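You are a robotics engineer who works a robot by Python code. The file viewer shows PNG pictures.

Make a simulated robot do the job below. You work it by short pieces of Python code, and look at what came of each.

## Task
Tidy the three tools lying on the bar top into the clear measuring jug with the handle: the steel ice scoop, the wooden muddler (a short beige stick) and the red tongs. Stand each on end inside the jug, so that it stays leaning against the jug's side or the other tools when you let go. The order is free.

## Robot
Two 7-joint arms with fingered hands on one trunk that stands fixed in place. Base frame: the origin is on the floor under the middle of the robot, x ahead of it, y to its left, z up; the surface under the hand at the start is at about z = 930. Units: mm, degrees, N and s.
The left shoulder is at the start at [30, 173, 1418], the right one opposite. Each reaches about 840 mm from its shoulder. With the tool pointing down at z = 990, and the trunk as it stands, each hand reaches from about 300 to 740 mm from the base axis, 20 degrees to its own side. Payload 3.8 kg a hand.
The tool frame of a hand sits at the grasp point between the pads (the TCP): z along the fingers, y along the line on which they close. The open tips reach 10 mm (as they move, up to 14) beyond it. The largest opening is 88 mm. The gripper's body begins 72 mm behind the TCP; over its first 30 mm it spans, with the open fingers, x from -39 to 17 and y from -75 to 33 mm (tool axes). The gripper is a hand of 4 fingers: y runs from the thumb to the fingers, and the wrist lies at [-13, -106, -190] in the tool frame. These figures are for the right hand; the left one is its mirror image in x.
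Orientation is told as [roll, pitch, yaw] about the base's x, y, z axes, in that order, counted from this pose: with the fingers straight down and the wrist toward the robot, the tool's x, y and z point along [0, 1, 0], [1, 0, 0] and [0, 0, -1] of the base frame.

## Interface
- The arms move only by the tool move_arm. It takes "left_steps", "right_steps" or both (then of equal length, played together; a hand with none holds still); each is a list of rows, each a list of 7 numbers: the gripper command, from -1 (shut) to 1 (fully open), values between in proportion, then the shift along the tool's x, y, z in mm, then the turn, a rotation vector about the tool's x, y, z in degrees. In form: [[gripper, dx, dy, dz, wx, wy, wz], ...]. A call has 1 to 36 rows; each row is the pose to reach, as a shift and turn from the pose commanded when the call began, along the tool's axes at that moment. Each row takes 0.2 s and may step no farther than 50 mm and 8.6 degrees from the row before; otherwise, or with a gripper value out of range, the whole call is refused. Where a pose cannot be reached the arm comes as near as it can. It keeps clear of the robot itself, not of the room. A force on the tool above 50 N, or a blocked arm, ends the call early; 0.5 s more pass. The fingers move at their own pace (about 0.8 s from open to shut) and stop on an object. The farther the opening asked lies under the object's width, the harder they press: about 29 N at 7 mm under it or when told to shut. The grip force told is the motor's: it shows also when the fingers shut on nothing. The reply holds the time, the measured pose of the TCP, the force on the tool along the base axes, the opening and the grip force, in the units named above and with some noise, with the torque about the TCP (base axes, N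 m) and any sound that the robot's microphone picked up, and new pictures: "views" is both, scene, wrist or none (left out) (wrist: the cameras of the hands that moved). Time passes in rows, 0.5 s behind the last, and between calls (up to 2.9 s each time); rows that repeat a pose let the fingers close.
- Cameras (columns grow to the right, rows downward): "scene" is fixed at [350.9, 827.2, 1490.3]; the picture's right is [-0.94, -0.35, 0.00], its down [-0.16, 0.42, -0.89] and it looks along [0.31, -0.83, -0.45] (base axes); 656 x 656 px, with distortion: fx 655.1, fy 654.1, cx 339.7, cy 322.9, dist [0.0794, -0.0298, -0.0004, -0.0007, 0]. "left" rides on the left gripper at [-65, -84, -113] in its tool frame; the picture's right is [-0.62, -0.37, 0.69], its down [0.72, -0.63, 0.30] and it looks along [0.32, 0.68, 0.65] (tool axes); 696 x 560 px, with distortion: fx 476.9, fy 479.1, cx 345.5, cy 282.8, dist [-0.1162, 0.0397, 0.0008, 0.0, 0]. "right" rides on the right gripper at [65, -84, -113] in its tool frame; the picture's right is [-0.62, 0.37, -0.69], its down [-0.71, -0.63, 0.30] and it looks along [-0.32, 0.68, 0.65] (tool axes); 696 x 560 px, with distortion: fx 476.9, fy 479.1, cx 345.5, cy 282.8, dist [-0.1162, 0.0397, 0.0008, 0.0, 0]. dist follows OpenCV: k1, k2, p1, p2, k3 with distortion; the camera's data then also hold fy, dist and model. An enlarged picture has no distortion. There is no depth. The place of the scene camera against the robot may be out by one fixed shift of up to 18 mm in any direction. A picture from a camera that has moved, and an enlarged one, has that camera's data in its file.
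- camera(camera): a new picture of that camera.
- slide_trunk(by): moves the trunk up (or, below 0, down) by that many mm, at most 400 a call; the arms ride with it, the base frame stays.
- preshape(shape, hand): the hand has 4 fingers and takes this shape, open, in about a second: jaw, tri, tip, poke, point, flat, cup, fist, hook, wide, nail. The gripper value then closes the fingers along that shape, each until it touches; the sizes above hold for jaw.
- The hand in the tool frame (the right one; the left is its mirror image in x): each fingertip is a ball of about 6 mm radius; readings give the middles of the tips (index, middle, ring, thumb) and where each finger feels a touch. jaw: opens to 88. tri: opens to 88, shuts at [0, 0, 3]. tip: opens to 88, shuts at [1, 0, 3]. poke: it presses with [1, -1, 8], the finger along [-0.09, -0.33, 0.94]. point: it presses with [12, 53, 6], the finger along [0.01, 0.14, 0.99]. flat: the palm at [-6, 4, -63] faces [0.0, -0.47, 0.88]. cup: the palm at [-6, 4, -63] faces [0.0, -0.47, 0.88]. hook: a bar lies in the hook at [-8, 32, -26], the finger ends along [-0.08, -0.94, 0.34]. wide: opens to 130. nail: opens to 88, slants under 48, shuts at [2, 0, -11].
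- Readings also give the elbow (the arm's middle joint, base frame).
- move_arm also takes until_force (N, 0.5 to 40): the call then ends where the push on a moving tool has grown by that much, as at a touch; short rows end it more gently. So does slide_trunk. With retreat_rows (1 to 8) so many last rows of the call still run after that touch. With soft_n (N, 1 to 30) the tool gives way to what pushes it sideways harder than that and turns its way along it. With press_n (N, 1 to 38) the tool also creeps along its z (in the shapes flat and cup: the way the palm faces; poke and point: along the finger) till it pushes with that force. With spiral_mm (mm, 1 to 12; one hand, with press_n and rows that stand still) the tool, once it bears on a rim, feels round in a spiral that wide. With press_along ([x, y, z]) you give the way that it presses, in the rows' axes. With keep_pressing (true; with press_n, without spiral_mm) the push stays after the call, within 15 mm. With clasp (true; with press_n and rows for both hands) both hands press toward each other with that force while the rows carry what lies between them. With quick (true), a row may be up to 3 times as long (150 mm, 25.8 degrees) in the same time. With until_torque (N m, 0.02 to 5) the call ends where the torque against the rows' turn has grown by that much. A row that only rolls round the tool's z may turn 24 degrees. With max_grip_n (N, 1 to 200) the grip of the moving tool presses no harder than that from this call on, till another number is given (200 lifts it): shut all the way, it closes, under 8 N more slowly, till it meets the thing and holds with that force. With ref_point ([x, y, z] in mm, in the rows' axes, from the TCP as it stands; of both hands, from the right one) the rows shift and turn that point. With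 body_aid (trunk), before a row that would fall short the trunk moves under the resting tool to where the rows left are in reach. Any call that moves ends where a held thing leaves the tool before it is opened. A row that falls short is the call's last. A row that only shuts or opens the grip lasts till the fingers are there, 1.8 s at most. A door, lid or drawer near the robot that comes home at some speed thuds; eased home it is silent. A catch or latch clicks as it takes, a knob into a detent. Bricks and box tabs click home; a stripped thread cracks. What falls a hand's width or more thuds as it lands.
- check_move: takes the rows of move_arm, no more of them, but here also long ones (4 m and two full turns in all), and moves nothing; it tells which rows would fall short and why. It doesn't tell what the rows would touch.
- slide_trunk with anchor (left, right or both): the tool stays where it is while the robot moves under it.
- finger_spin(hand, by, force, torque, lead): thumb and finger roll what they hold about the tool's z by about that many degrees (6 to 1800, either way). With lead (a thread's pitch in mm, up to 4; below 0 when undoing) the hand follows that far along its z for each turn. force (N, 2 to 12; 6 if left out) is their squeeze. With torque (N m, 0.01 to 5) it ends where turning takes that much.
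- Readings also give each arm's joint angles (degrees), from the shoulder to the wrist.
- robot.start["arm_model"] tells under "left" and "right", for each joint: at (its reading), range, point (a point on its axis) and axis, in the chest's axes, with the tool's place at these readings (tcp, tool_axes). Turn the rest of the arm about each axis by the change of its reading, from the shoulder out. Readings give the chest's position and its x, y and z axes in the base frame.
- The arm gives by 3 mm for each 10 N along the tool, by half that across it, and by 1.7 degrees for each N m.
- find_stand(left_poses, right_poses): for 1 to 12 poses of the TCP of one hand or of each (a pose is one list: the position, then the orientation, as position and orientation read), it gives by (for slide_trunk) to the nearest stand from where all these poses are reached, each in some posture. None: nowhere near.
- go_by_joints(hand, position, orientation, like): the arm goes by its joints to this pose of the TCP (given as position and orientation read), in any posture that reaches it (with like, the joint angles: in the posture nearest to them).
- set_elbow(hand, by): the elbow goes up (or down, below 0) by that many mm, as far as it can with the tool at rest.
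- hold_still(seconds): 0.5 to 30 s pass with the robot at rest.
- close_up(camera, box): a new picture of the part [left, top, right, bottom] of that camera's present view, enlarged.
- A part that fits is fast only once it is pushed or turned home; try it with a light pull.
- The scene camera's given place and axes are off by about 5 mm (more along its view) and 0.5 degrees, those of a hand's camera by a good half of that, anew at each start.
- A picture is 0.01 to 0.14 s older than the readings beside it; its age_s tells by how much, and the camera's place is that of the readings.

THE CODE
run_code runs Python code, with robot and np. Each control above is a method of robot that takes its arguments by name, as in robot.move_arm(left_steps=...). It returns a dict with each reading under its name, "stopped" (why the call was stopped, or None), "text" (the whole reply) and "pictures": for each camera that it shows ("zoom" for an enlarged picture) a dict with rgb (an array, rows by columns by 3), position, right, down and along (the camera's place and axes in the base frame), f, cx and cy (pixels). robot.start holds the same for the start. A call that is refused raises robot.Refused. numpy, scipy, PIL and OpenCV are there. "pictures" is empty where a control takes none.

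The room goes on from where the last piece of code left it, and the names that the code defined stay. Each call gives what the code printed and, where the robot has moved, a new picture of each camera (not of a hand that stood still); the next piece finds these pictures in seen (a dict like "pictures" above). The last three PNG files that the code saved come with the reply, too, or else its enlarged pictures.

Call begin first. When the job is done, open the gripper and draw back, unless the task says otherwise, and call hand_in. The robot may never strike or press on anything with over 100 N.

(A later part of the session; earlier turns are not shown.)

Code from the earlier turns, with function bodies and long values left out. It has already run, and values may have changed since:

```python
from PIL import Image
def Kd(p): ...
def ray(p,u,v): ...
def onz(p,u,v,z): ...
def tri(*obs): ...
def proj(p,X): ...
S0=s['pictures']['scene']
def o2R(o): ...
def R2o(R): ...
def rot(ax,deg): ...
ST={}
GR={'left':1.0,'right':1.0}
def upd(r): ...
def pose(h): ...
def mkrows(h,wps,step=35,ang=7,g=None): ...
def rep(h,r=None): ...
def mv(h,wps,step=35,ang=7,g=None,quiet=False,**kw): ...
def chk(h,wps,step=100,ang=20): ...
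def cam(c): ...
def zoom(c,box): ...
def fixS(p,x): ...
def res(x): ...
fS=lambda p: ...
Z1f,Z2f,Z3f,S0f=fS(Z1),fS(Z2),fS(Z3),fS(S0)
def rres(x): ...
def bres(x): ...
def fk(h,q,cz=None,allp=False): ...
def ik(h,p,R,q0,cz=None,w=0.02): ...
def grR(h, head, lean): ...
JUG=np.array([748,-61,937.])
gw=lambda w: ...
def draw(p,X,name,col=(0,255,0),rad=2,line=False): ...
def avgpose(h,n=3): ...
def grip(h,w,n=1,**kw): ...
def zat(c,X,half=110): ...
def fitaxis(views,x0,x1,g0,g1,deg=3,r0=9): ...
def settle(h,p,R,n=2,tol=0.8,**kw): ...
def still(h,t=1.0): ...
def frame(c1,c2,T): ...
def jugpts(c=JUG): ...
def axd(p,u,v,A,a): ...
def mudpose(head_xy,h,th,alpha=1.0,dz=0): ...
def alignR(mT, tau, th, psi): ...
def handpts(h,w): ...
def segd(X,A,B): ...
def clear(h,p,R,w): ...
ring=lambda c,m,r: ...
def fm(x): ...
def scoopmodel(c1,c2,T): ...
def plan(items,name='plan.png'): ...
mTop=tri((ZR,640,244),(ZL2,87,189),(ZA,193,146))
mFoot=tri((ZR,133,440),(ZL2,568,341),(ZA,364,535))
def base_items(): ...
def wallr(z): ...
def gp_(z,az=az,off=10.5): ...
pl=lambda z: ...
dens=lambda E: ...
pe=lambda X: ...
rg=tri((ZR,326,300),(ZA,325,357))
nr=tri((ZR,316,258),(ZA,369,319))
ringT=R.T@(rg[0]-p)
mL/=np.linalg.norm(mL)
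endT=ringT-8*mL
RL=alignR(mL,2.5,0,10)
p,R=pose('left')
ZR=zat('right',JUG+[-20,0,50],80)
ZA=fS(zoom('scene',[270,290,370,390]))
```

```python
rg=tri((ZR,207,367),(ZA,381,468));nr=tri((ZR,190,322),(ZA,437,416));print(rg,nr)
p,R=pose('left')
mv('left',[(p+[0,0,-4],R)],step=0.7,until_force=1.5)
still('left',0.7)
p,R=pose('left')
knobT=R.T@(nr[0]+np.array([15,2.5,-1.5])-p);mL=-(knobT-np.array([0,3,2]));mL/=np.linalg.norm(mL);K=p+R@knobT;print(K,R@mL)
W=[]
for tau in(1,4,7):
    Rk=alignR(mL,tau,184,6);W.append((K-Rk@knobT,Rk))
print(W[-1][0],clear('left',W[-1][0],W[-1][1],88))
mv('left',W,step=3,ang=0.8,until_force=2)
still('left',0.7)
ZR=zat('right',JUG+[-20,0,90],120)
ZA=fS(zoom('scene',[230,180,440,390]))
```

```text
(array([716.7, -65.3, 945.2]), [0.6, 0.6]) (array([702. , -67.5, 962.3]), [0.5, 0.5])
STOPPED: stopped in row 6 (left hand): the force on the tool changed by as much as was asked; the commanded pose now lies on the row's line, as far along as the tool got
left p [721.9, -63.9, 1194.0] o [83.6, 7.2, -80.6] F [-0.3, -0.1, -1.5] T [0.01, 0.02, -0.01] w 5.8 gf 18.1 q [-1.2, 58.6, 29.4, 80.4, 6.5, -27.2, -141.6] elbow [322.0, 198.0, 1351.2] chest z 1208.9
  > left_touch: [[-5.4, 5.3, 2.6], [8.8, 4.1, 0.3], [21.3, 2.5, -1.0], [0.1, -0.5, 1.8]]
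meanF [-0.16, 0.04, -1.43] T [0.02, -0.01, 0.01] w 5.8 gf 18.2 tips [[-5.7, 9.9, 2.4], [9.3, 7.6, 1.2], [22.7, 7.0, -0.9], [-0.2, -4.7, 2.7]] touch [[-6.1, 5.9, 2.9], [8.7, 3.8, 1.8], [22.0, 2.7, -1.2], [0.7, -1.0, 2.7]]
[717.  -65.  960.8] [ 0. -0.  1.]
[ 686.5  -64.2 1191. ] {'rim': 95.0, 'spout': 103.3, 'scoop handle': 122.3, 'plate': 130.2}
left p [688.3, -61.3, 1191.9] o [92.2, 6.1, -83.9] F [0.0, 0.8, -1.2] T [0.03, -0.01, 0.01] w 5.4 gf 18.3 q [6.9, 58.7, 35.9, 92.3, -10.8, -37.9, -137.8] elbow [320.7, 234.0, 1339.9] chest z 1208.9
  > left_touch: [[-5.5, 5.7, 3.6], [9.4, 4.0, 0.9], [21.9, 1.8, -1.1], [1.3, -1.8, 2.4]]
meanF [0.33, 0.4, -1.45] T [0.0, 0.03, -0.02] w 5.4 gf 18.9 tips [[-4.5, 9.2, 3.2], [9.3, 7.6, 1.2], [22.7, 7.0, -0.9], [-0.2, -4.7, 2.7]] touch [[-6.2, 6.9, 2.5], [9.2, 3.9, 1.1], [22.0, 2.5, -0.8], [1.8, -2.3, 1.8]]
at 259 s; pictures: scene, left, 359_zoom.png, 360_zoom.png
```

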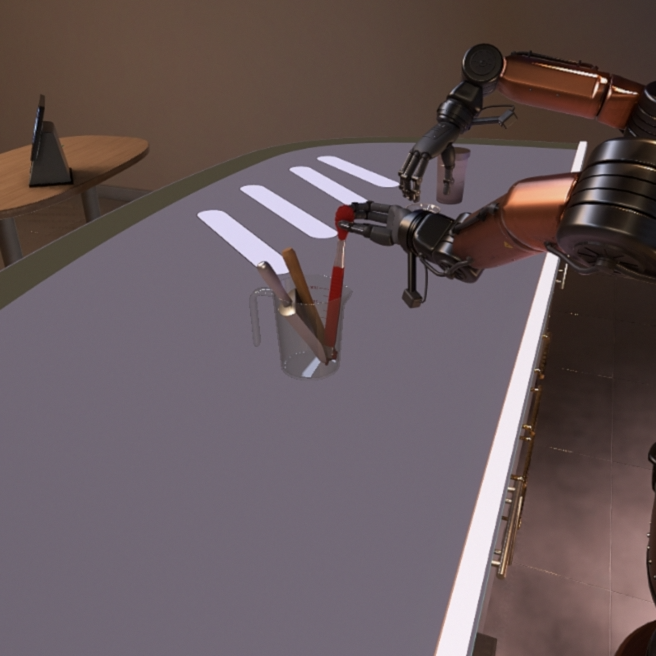

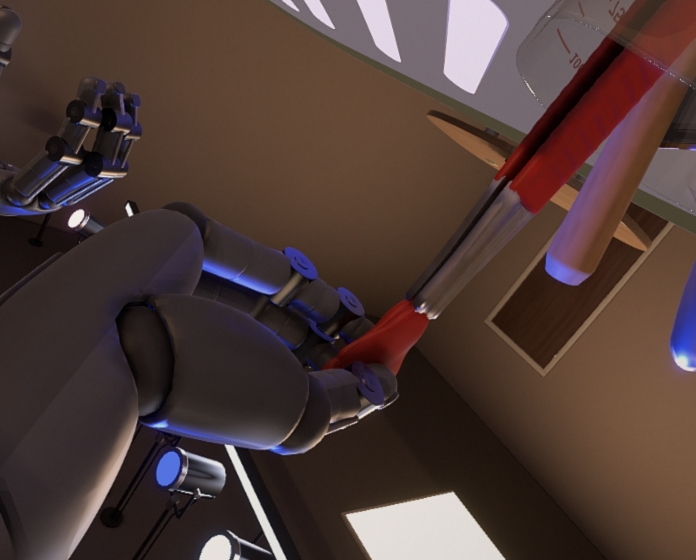

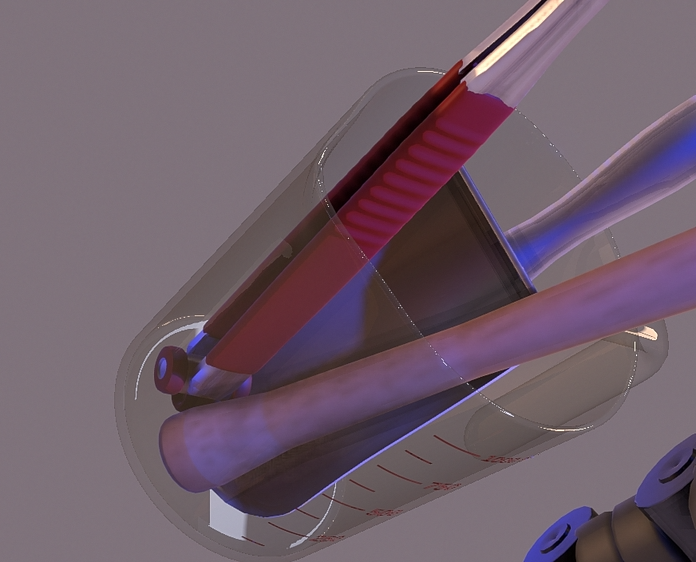

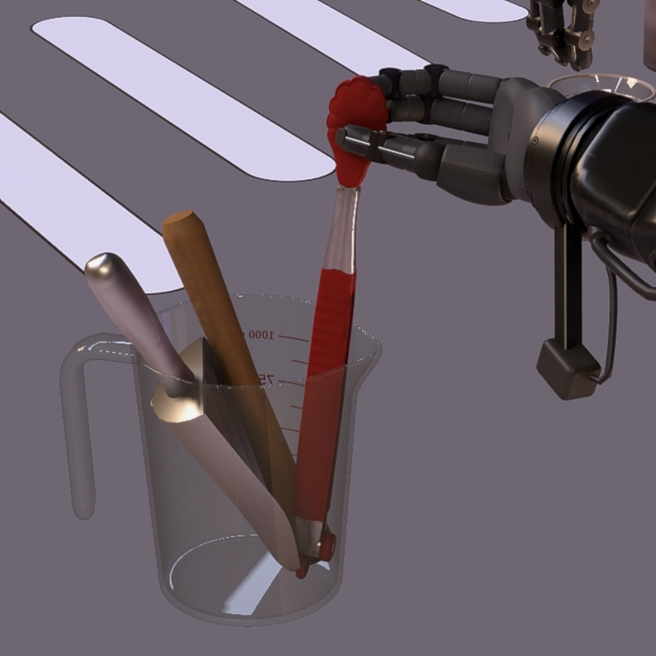

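```python
p,R=pose('left')
mv('left',[(p+[0,0,-1],R)],step=0.5)
still('left',0.5)
rows=[[gw(w),0,0,0,0,0,0] for w in (4,8,12,16,20,25,30,35,40,46,52,58,64,70,76,82,88,88)]
r=upd(robot.move_arm(left_steps=rows,max_grip_n=200));GR['left']=1.0;rep('left',r)
print([l for l in r['text'].split('\n') if 'sound' in l or 'touch' in l])
still('left',1.5)
ZR=zat('right',JUG+[-20,0,130],160)
ZA=fS(zoom('scene',[230,180,440,390]))
```

```text
left p [685.9, -62.1, 1190.4] o [92.1, 6.1, -83.9] F [-0.5, 0.7, -1.1] T [0.02, 0.05, -0.02] w 4.6 gf 18.1 q [6.9, 58.7, 35.9, 92.6, -10.7, -38.1, -137.8] elbow [320.7, 234.0, 1339.9] chest z 1208.9
  > left_touch: [[-5.7, 6.6, 2.7], [8.9, 3.4, 1.8], [23.1, 1.8, -1.9], [0.6, -2.7, 2.6]]
meanF [0.13, 0.08, -1.04] T [0.05, 0.02, -0.03] w 4.6 gf 17.8 tips [[-4.8, 9.3, 2.9], [8.9, 8.4, 0.3], [22.8, 6.2, -2.6], [0.6, -6.5, 2.5]] touch [[-5.0, 6.5, 3.4], [9.4, 4.2, 0.8], [23.4, 2.7, -2.5], [1.2, -1.9, 3.0]]
left p [686.3, -62.3, 1190.2] o [92.1, 6.1, -83.9] F [-0.2, -0.5, 0.7] T [0.02, 0.0, -0.02] w 81.5 gf 0.0 q [6.9, 58.8, 35.9, 92.5, -10.8, -38.1, -137.8] elbow [324.2, 233.3, 1337.2] chest z 1208.9
[]
meanF [-0.02, -0.02, -0.17] T [-0.03, -0.03, -0.01] w 81.5 gf 0.1 tips [[-4.6, 47.9, 3.7], [8.7, 49.5, 2.6], [23.1, 50.9, -0.1], [0.2, -50.2, 1.5]] touch None
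at 274 s; pictures: scene, left, 367_zoom.png, 368_zoom.png
```

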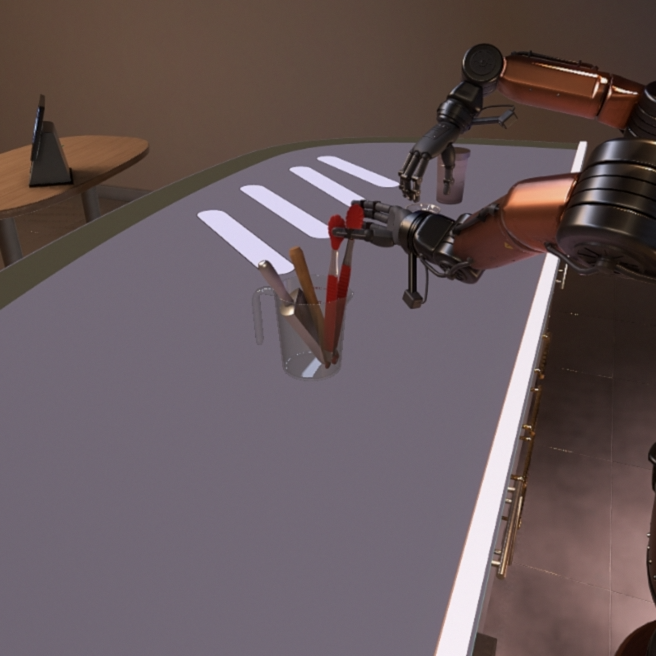

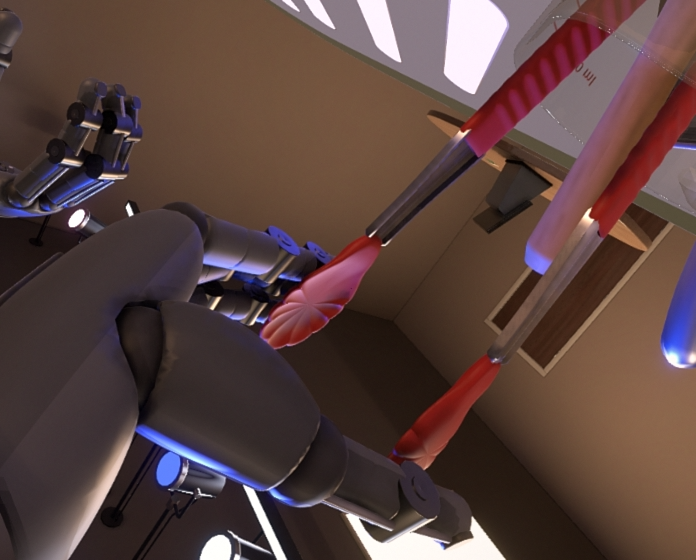

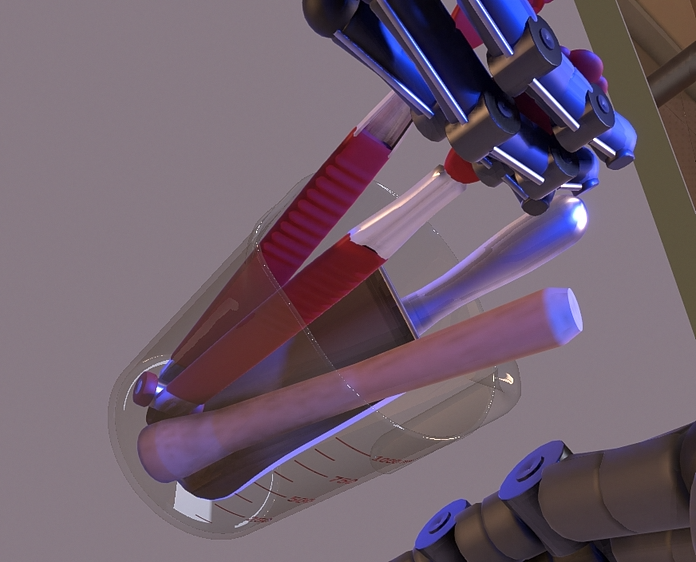

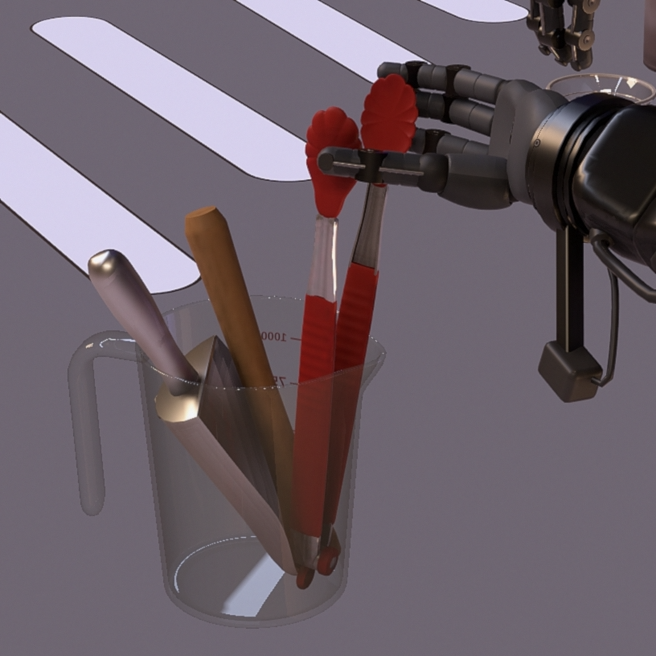

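```python
LL=seen['left'];p,R=pose('left')
for nm_,a_,b_ in(('right neck',(374,239),(375,184)),('left neck',(495,361),(327,216)),('right sleeve',(471,143),(364,265)),('left sleeve',(597,224),(321,297))):
    X,e=tri((LL,*a_),(ZA,*b_));print(nm_,X,e,R.T@(X-p))
X,e=tri((LL,305,312),(ZA,390,108));print(X,e,R.T@(X-p))
```

```text
right neck [ 688.4  -94.  1157.6] [0.4, 0.4] [-28.9  35.1  -2.3]
left neck [ 692.   -34.3 1159.9] [0.3, 0.3] [-33.3 -23.7   7.4]
right sleeve [ 692.9  -88.2 1114.2] [1.1, 1.1] [-72.9  34.5   1.1]
left sleeve [ 697.4  -39.2 1114.7] [0.9, 0.9] [-77.8 -13.6  10.6]
[ 683.5  -98.5 1195.4] [1.1, 1.1] [ 9.2 35.1 -6.3]
at 274 s; pictures: none, as the robot has not moved
```

```python
p,R=pose('left')
a_=p+5*R[:,1]
mv('left',[(a_,R),(a_-50*R[:,2],R)],step=4,until_force=2)
p,R=pose('left')
mv('left',[(p+[-40,10,25],R),([580,80,1270],grR('left',15,65))],step=15,ang=4)
upd(robot.hold_still(seconds=3))
ZR=zat('right',JUG+[-20,0,130],160)
ZA=fS(zoom('scene',[230,180,440,390]))
```

```text
left p [638.7, -72.1, 1188.9] o [92.1, 6.1, -83.9] F [0.3, 0.0, 0.6] T [0.01, 0.01, 0.0] w 81.5 gf 0.1 q [6.5, 55.3, 36.0, 104.1, -6.9, -46.9, -139.9] elbow [312.0, 238.6, 1359.2] chest z 1208.7
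left p [579.8, 80.4, 1269.6] o [64.9, -0.3, -74.9] F [0.4, -0.2, 0.0] T [-0.01, -0.01, 0.02] w 81.5 gf 0.0 q [20.3, 19.9, 39.7, 115.2, 24.4, -16.1, -128.9] elbow [163.9, 300.3, 1477.1] chest z 1208.8
at 288 s; pictures: scene, left, 374_zoom.png, 375_zoom.png
```

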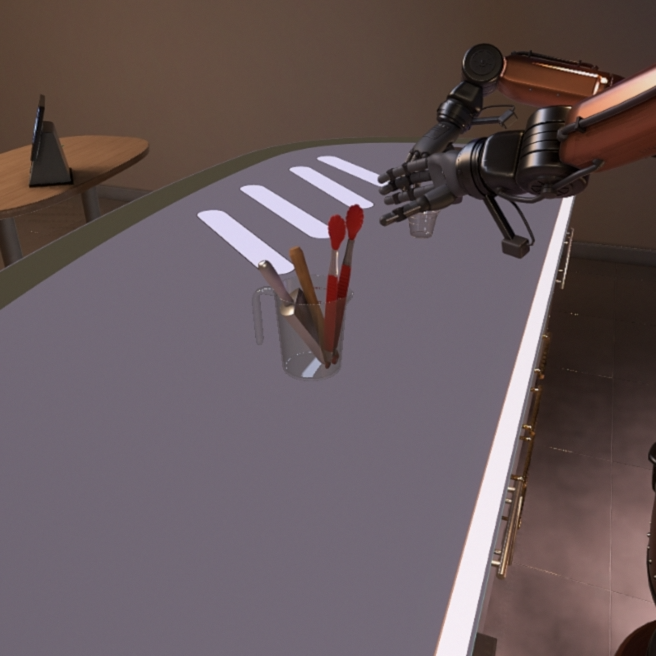

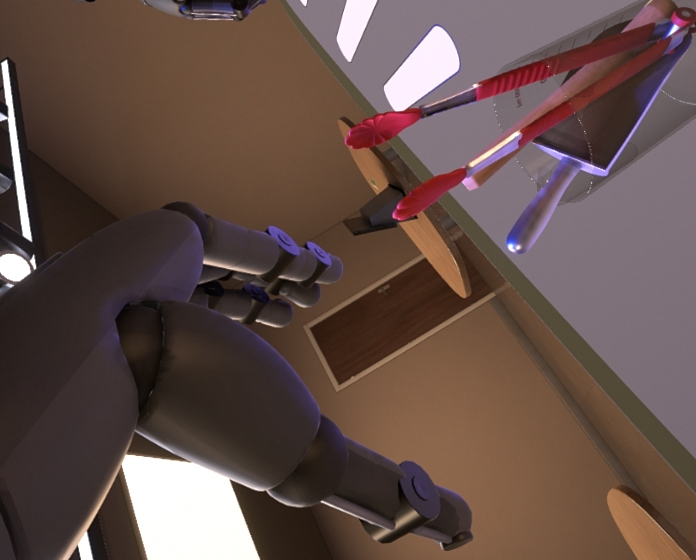

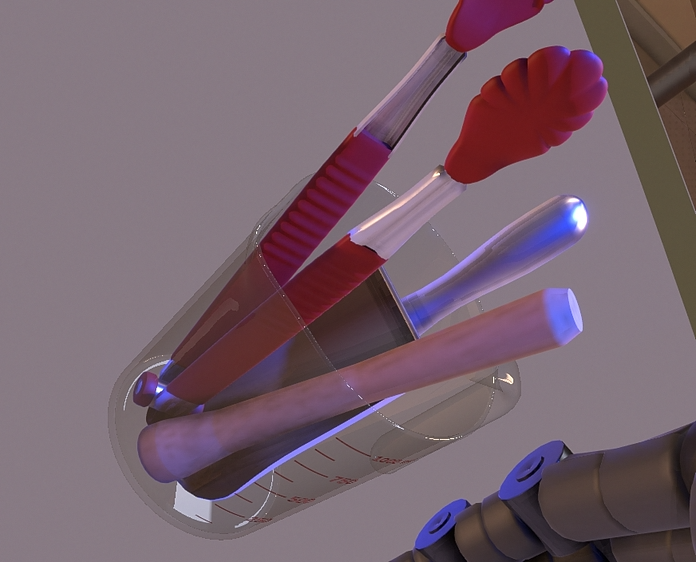

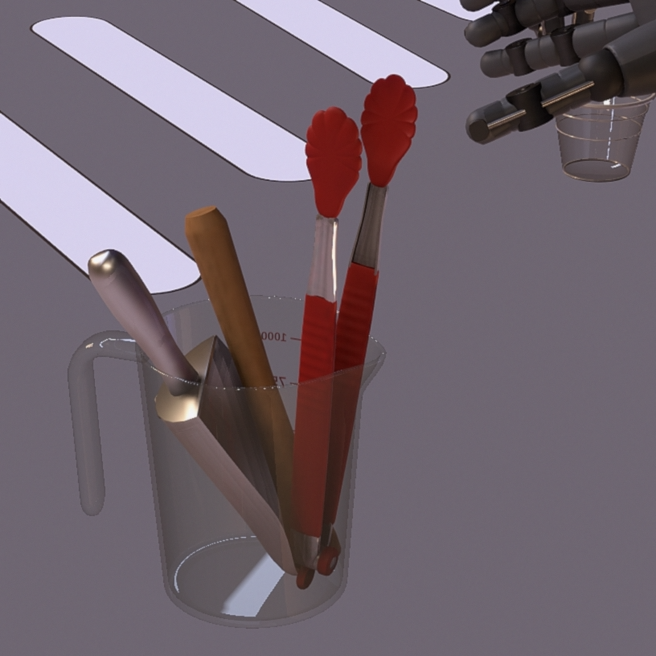

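```python
ZAold=ZA
print('spout',tri((ZA,385,348),(ZR,256,232)),'start (677,-72)')
print('jug base now',onz(ZA,254,577,937),'start',onz(Z1f,331,468,937))
mv('left',[([500,250,1270],grR('left',50,25))],step=20,ang=5)
mv('right',[([520,-310,1240],o2R([0,0,45]))],g=1.0,step=20)
upd(robot.hold_still(seconds=15))
ZA=fS(zoom('scene',[230,180,440,390]))
red=lambda im:(im[...,0].astype(int)-im[...,2]>35)
a_,b_=red(ZAold['rgb'])[60:620,60:430],red(ZA['rgb'])[60:620,60:430]
print('changed px',(a_^b_).sum(),'of',a_.sum())
ZR=zat('right',JUG+[-20,0,130],130)
Sn=cam('scene');Image.fromarray(np.hstack([S0['rgb'],Sn['rgb']])).save('cmp.png')
Image.fromarray(ZA['rgb']).save('a.png');Image.fromarray(ZR['rgb']).save('b.png')
```

```text
spout (array([ 673.3,  -69.1, 1078.9]), [1.0, 1.0]) start (677,-72)
jug base now [745.3 -58.3 937. ] start [747.  -60.1 937. ]
left p [498.2, 249.1, 1269.5] o [25.1, 0.1, -40.0] F [0.5, 0.2, 0.4] T [0.0, -0.01, 0.01] w 81.5 gf 0.0 q [-56.2, 4.9, -60.0, 106.7, -3.7, 27.7, -56.0] elbow [81.2, 266.9, 1518.6] chest z 1209.0
right p [518.7, -310.2, 1238.1] o [-0.3, -0.1, 45.0] F [-0.5, 0.0, 0.0] T [0.0, -0.02, 0.02] w 86.3 gf 0.1 q [63.1, 40.0, 80.1, 79.1, -37.4, 65.6, -37.8] elbow [157.2, -420.1, 1378.6] chest z 1208.8
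changed px 307 of 31533
at 314 s; pictures: scene, right, left, cmp.png, a.png, b.png
```

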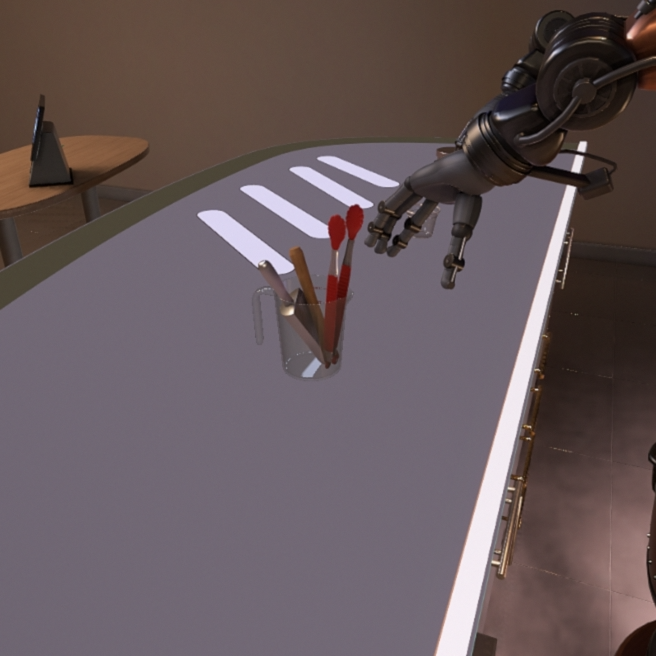

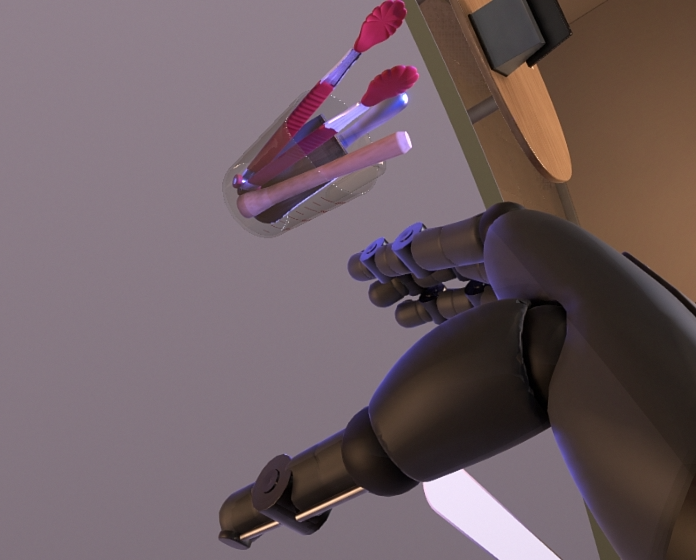

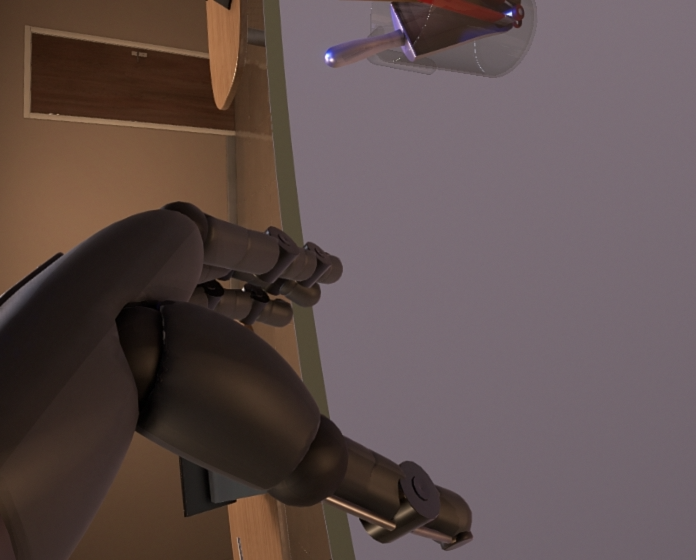

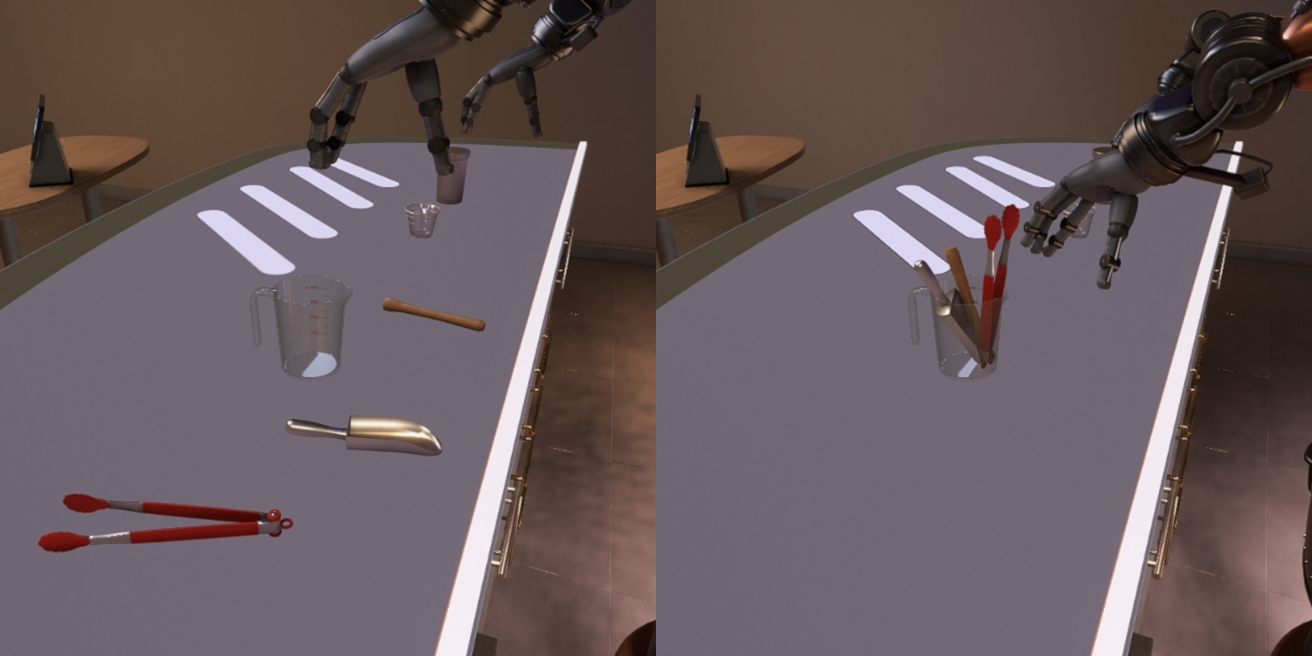

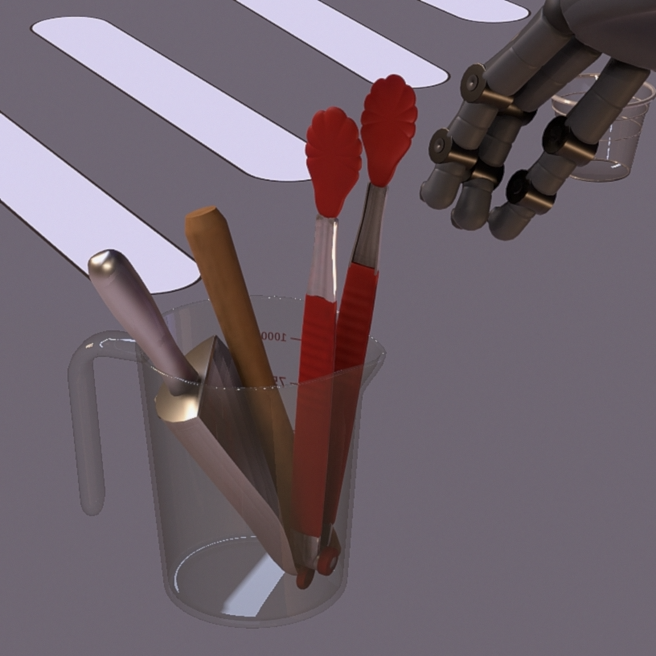

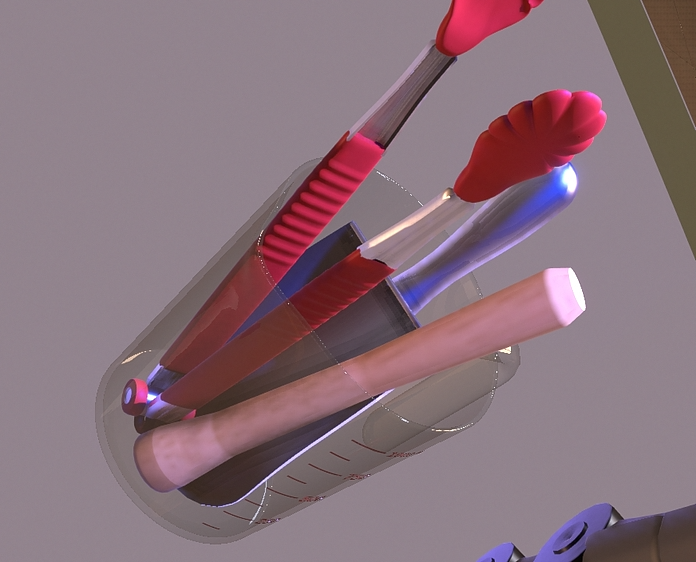

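Request:
hand_in()

```text
Handed in.
```

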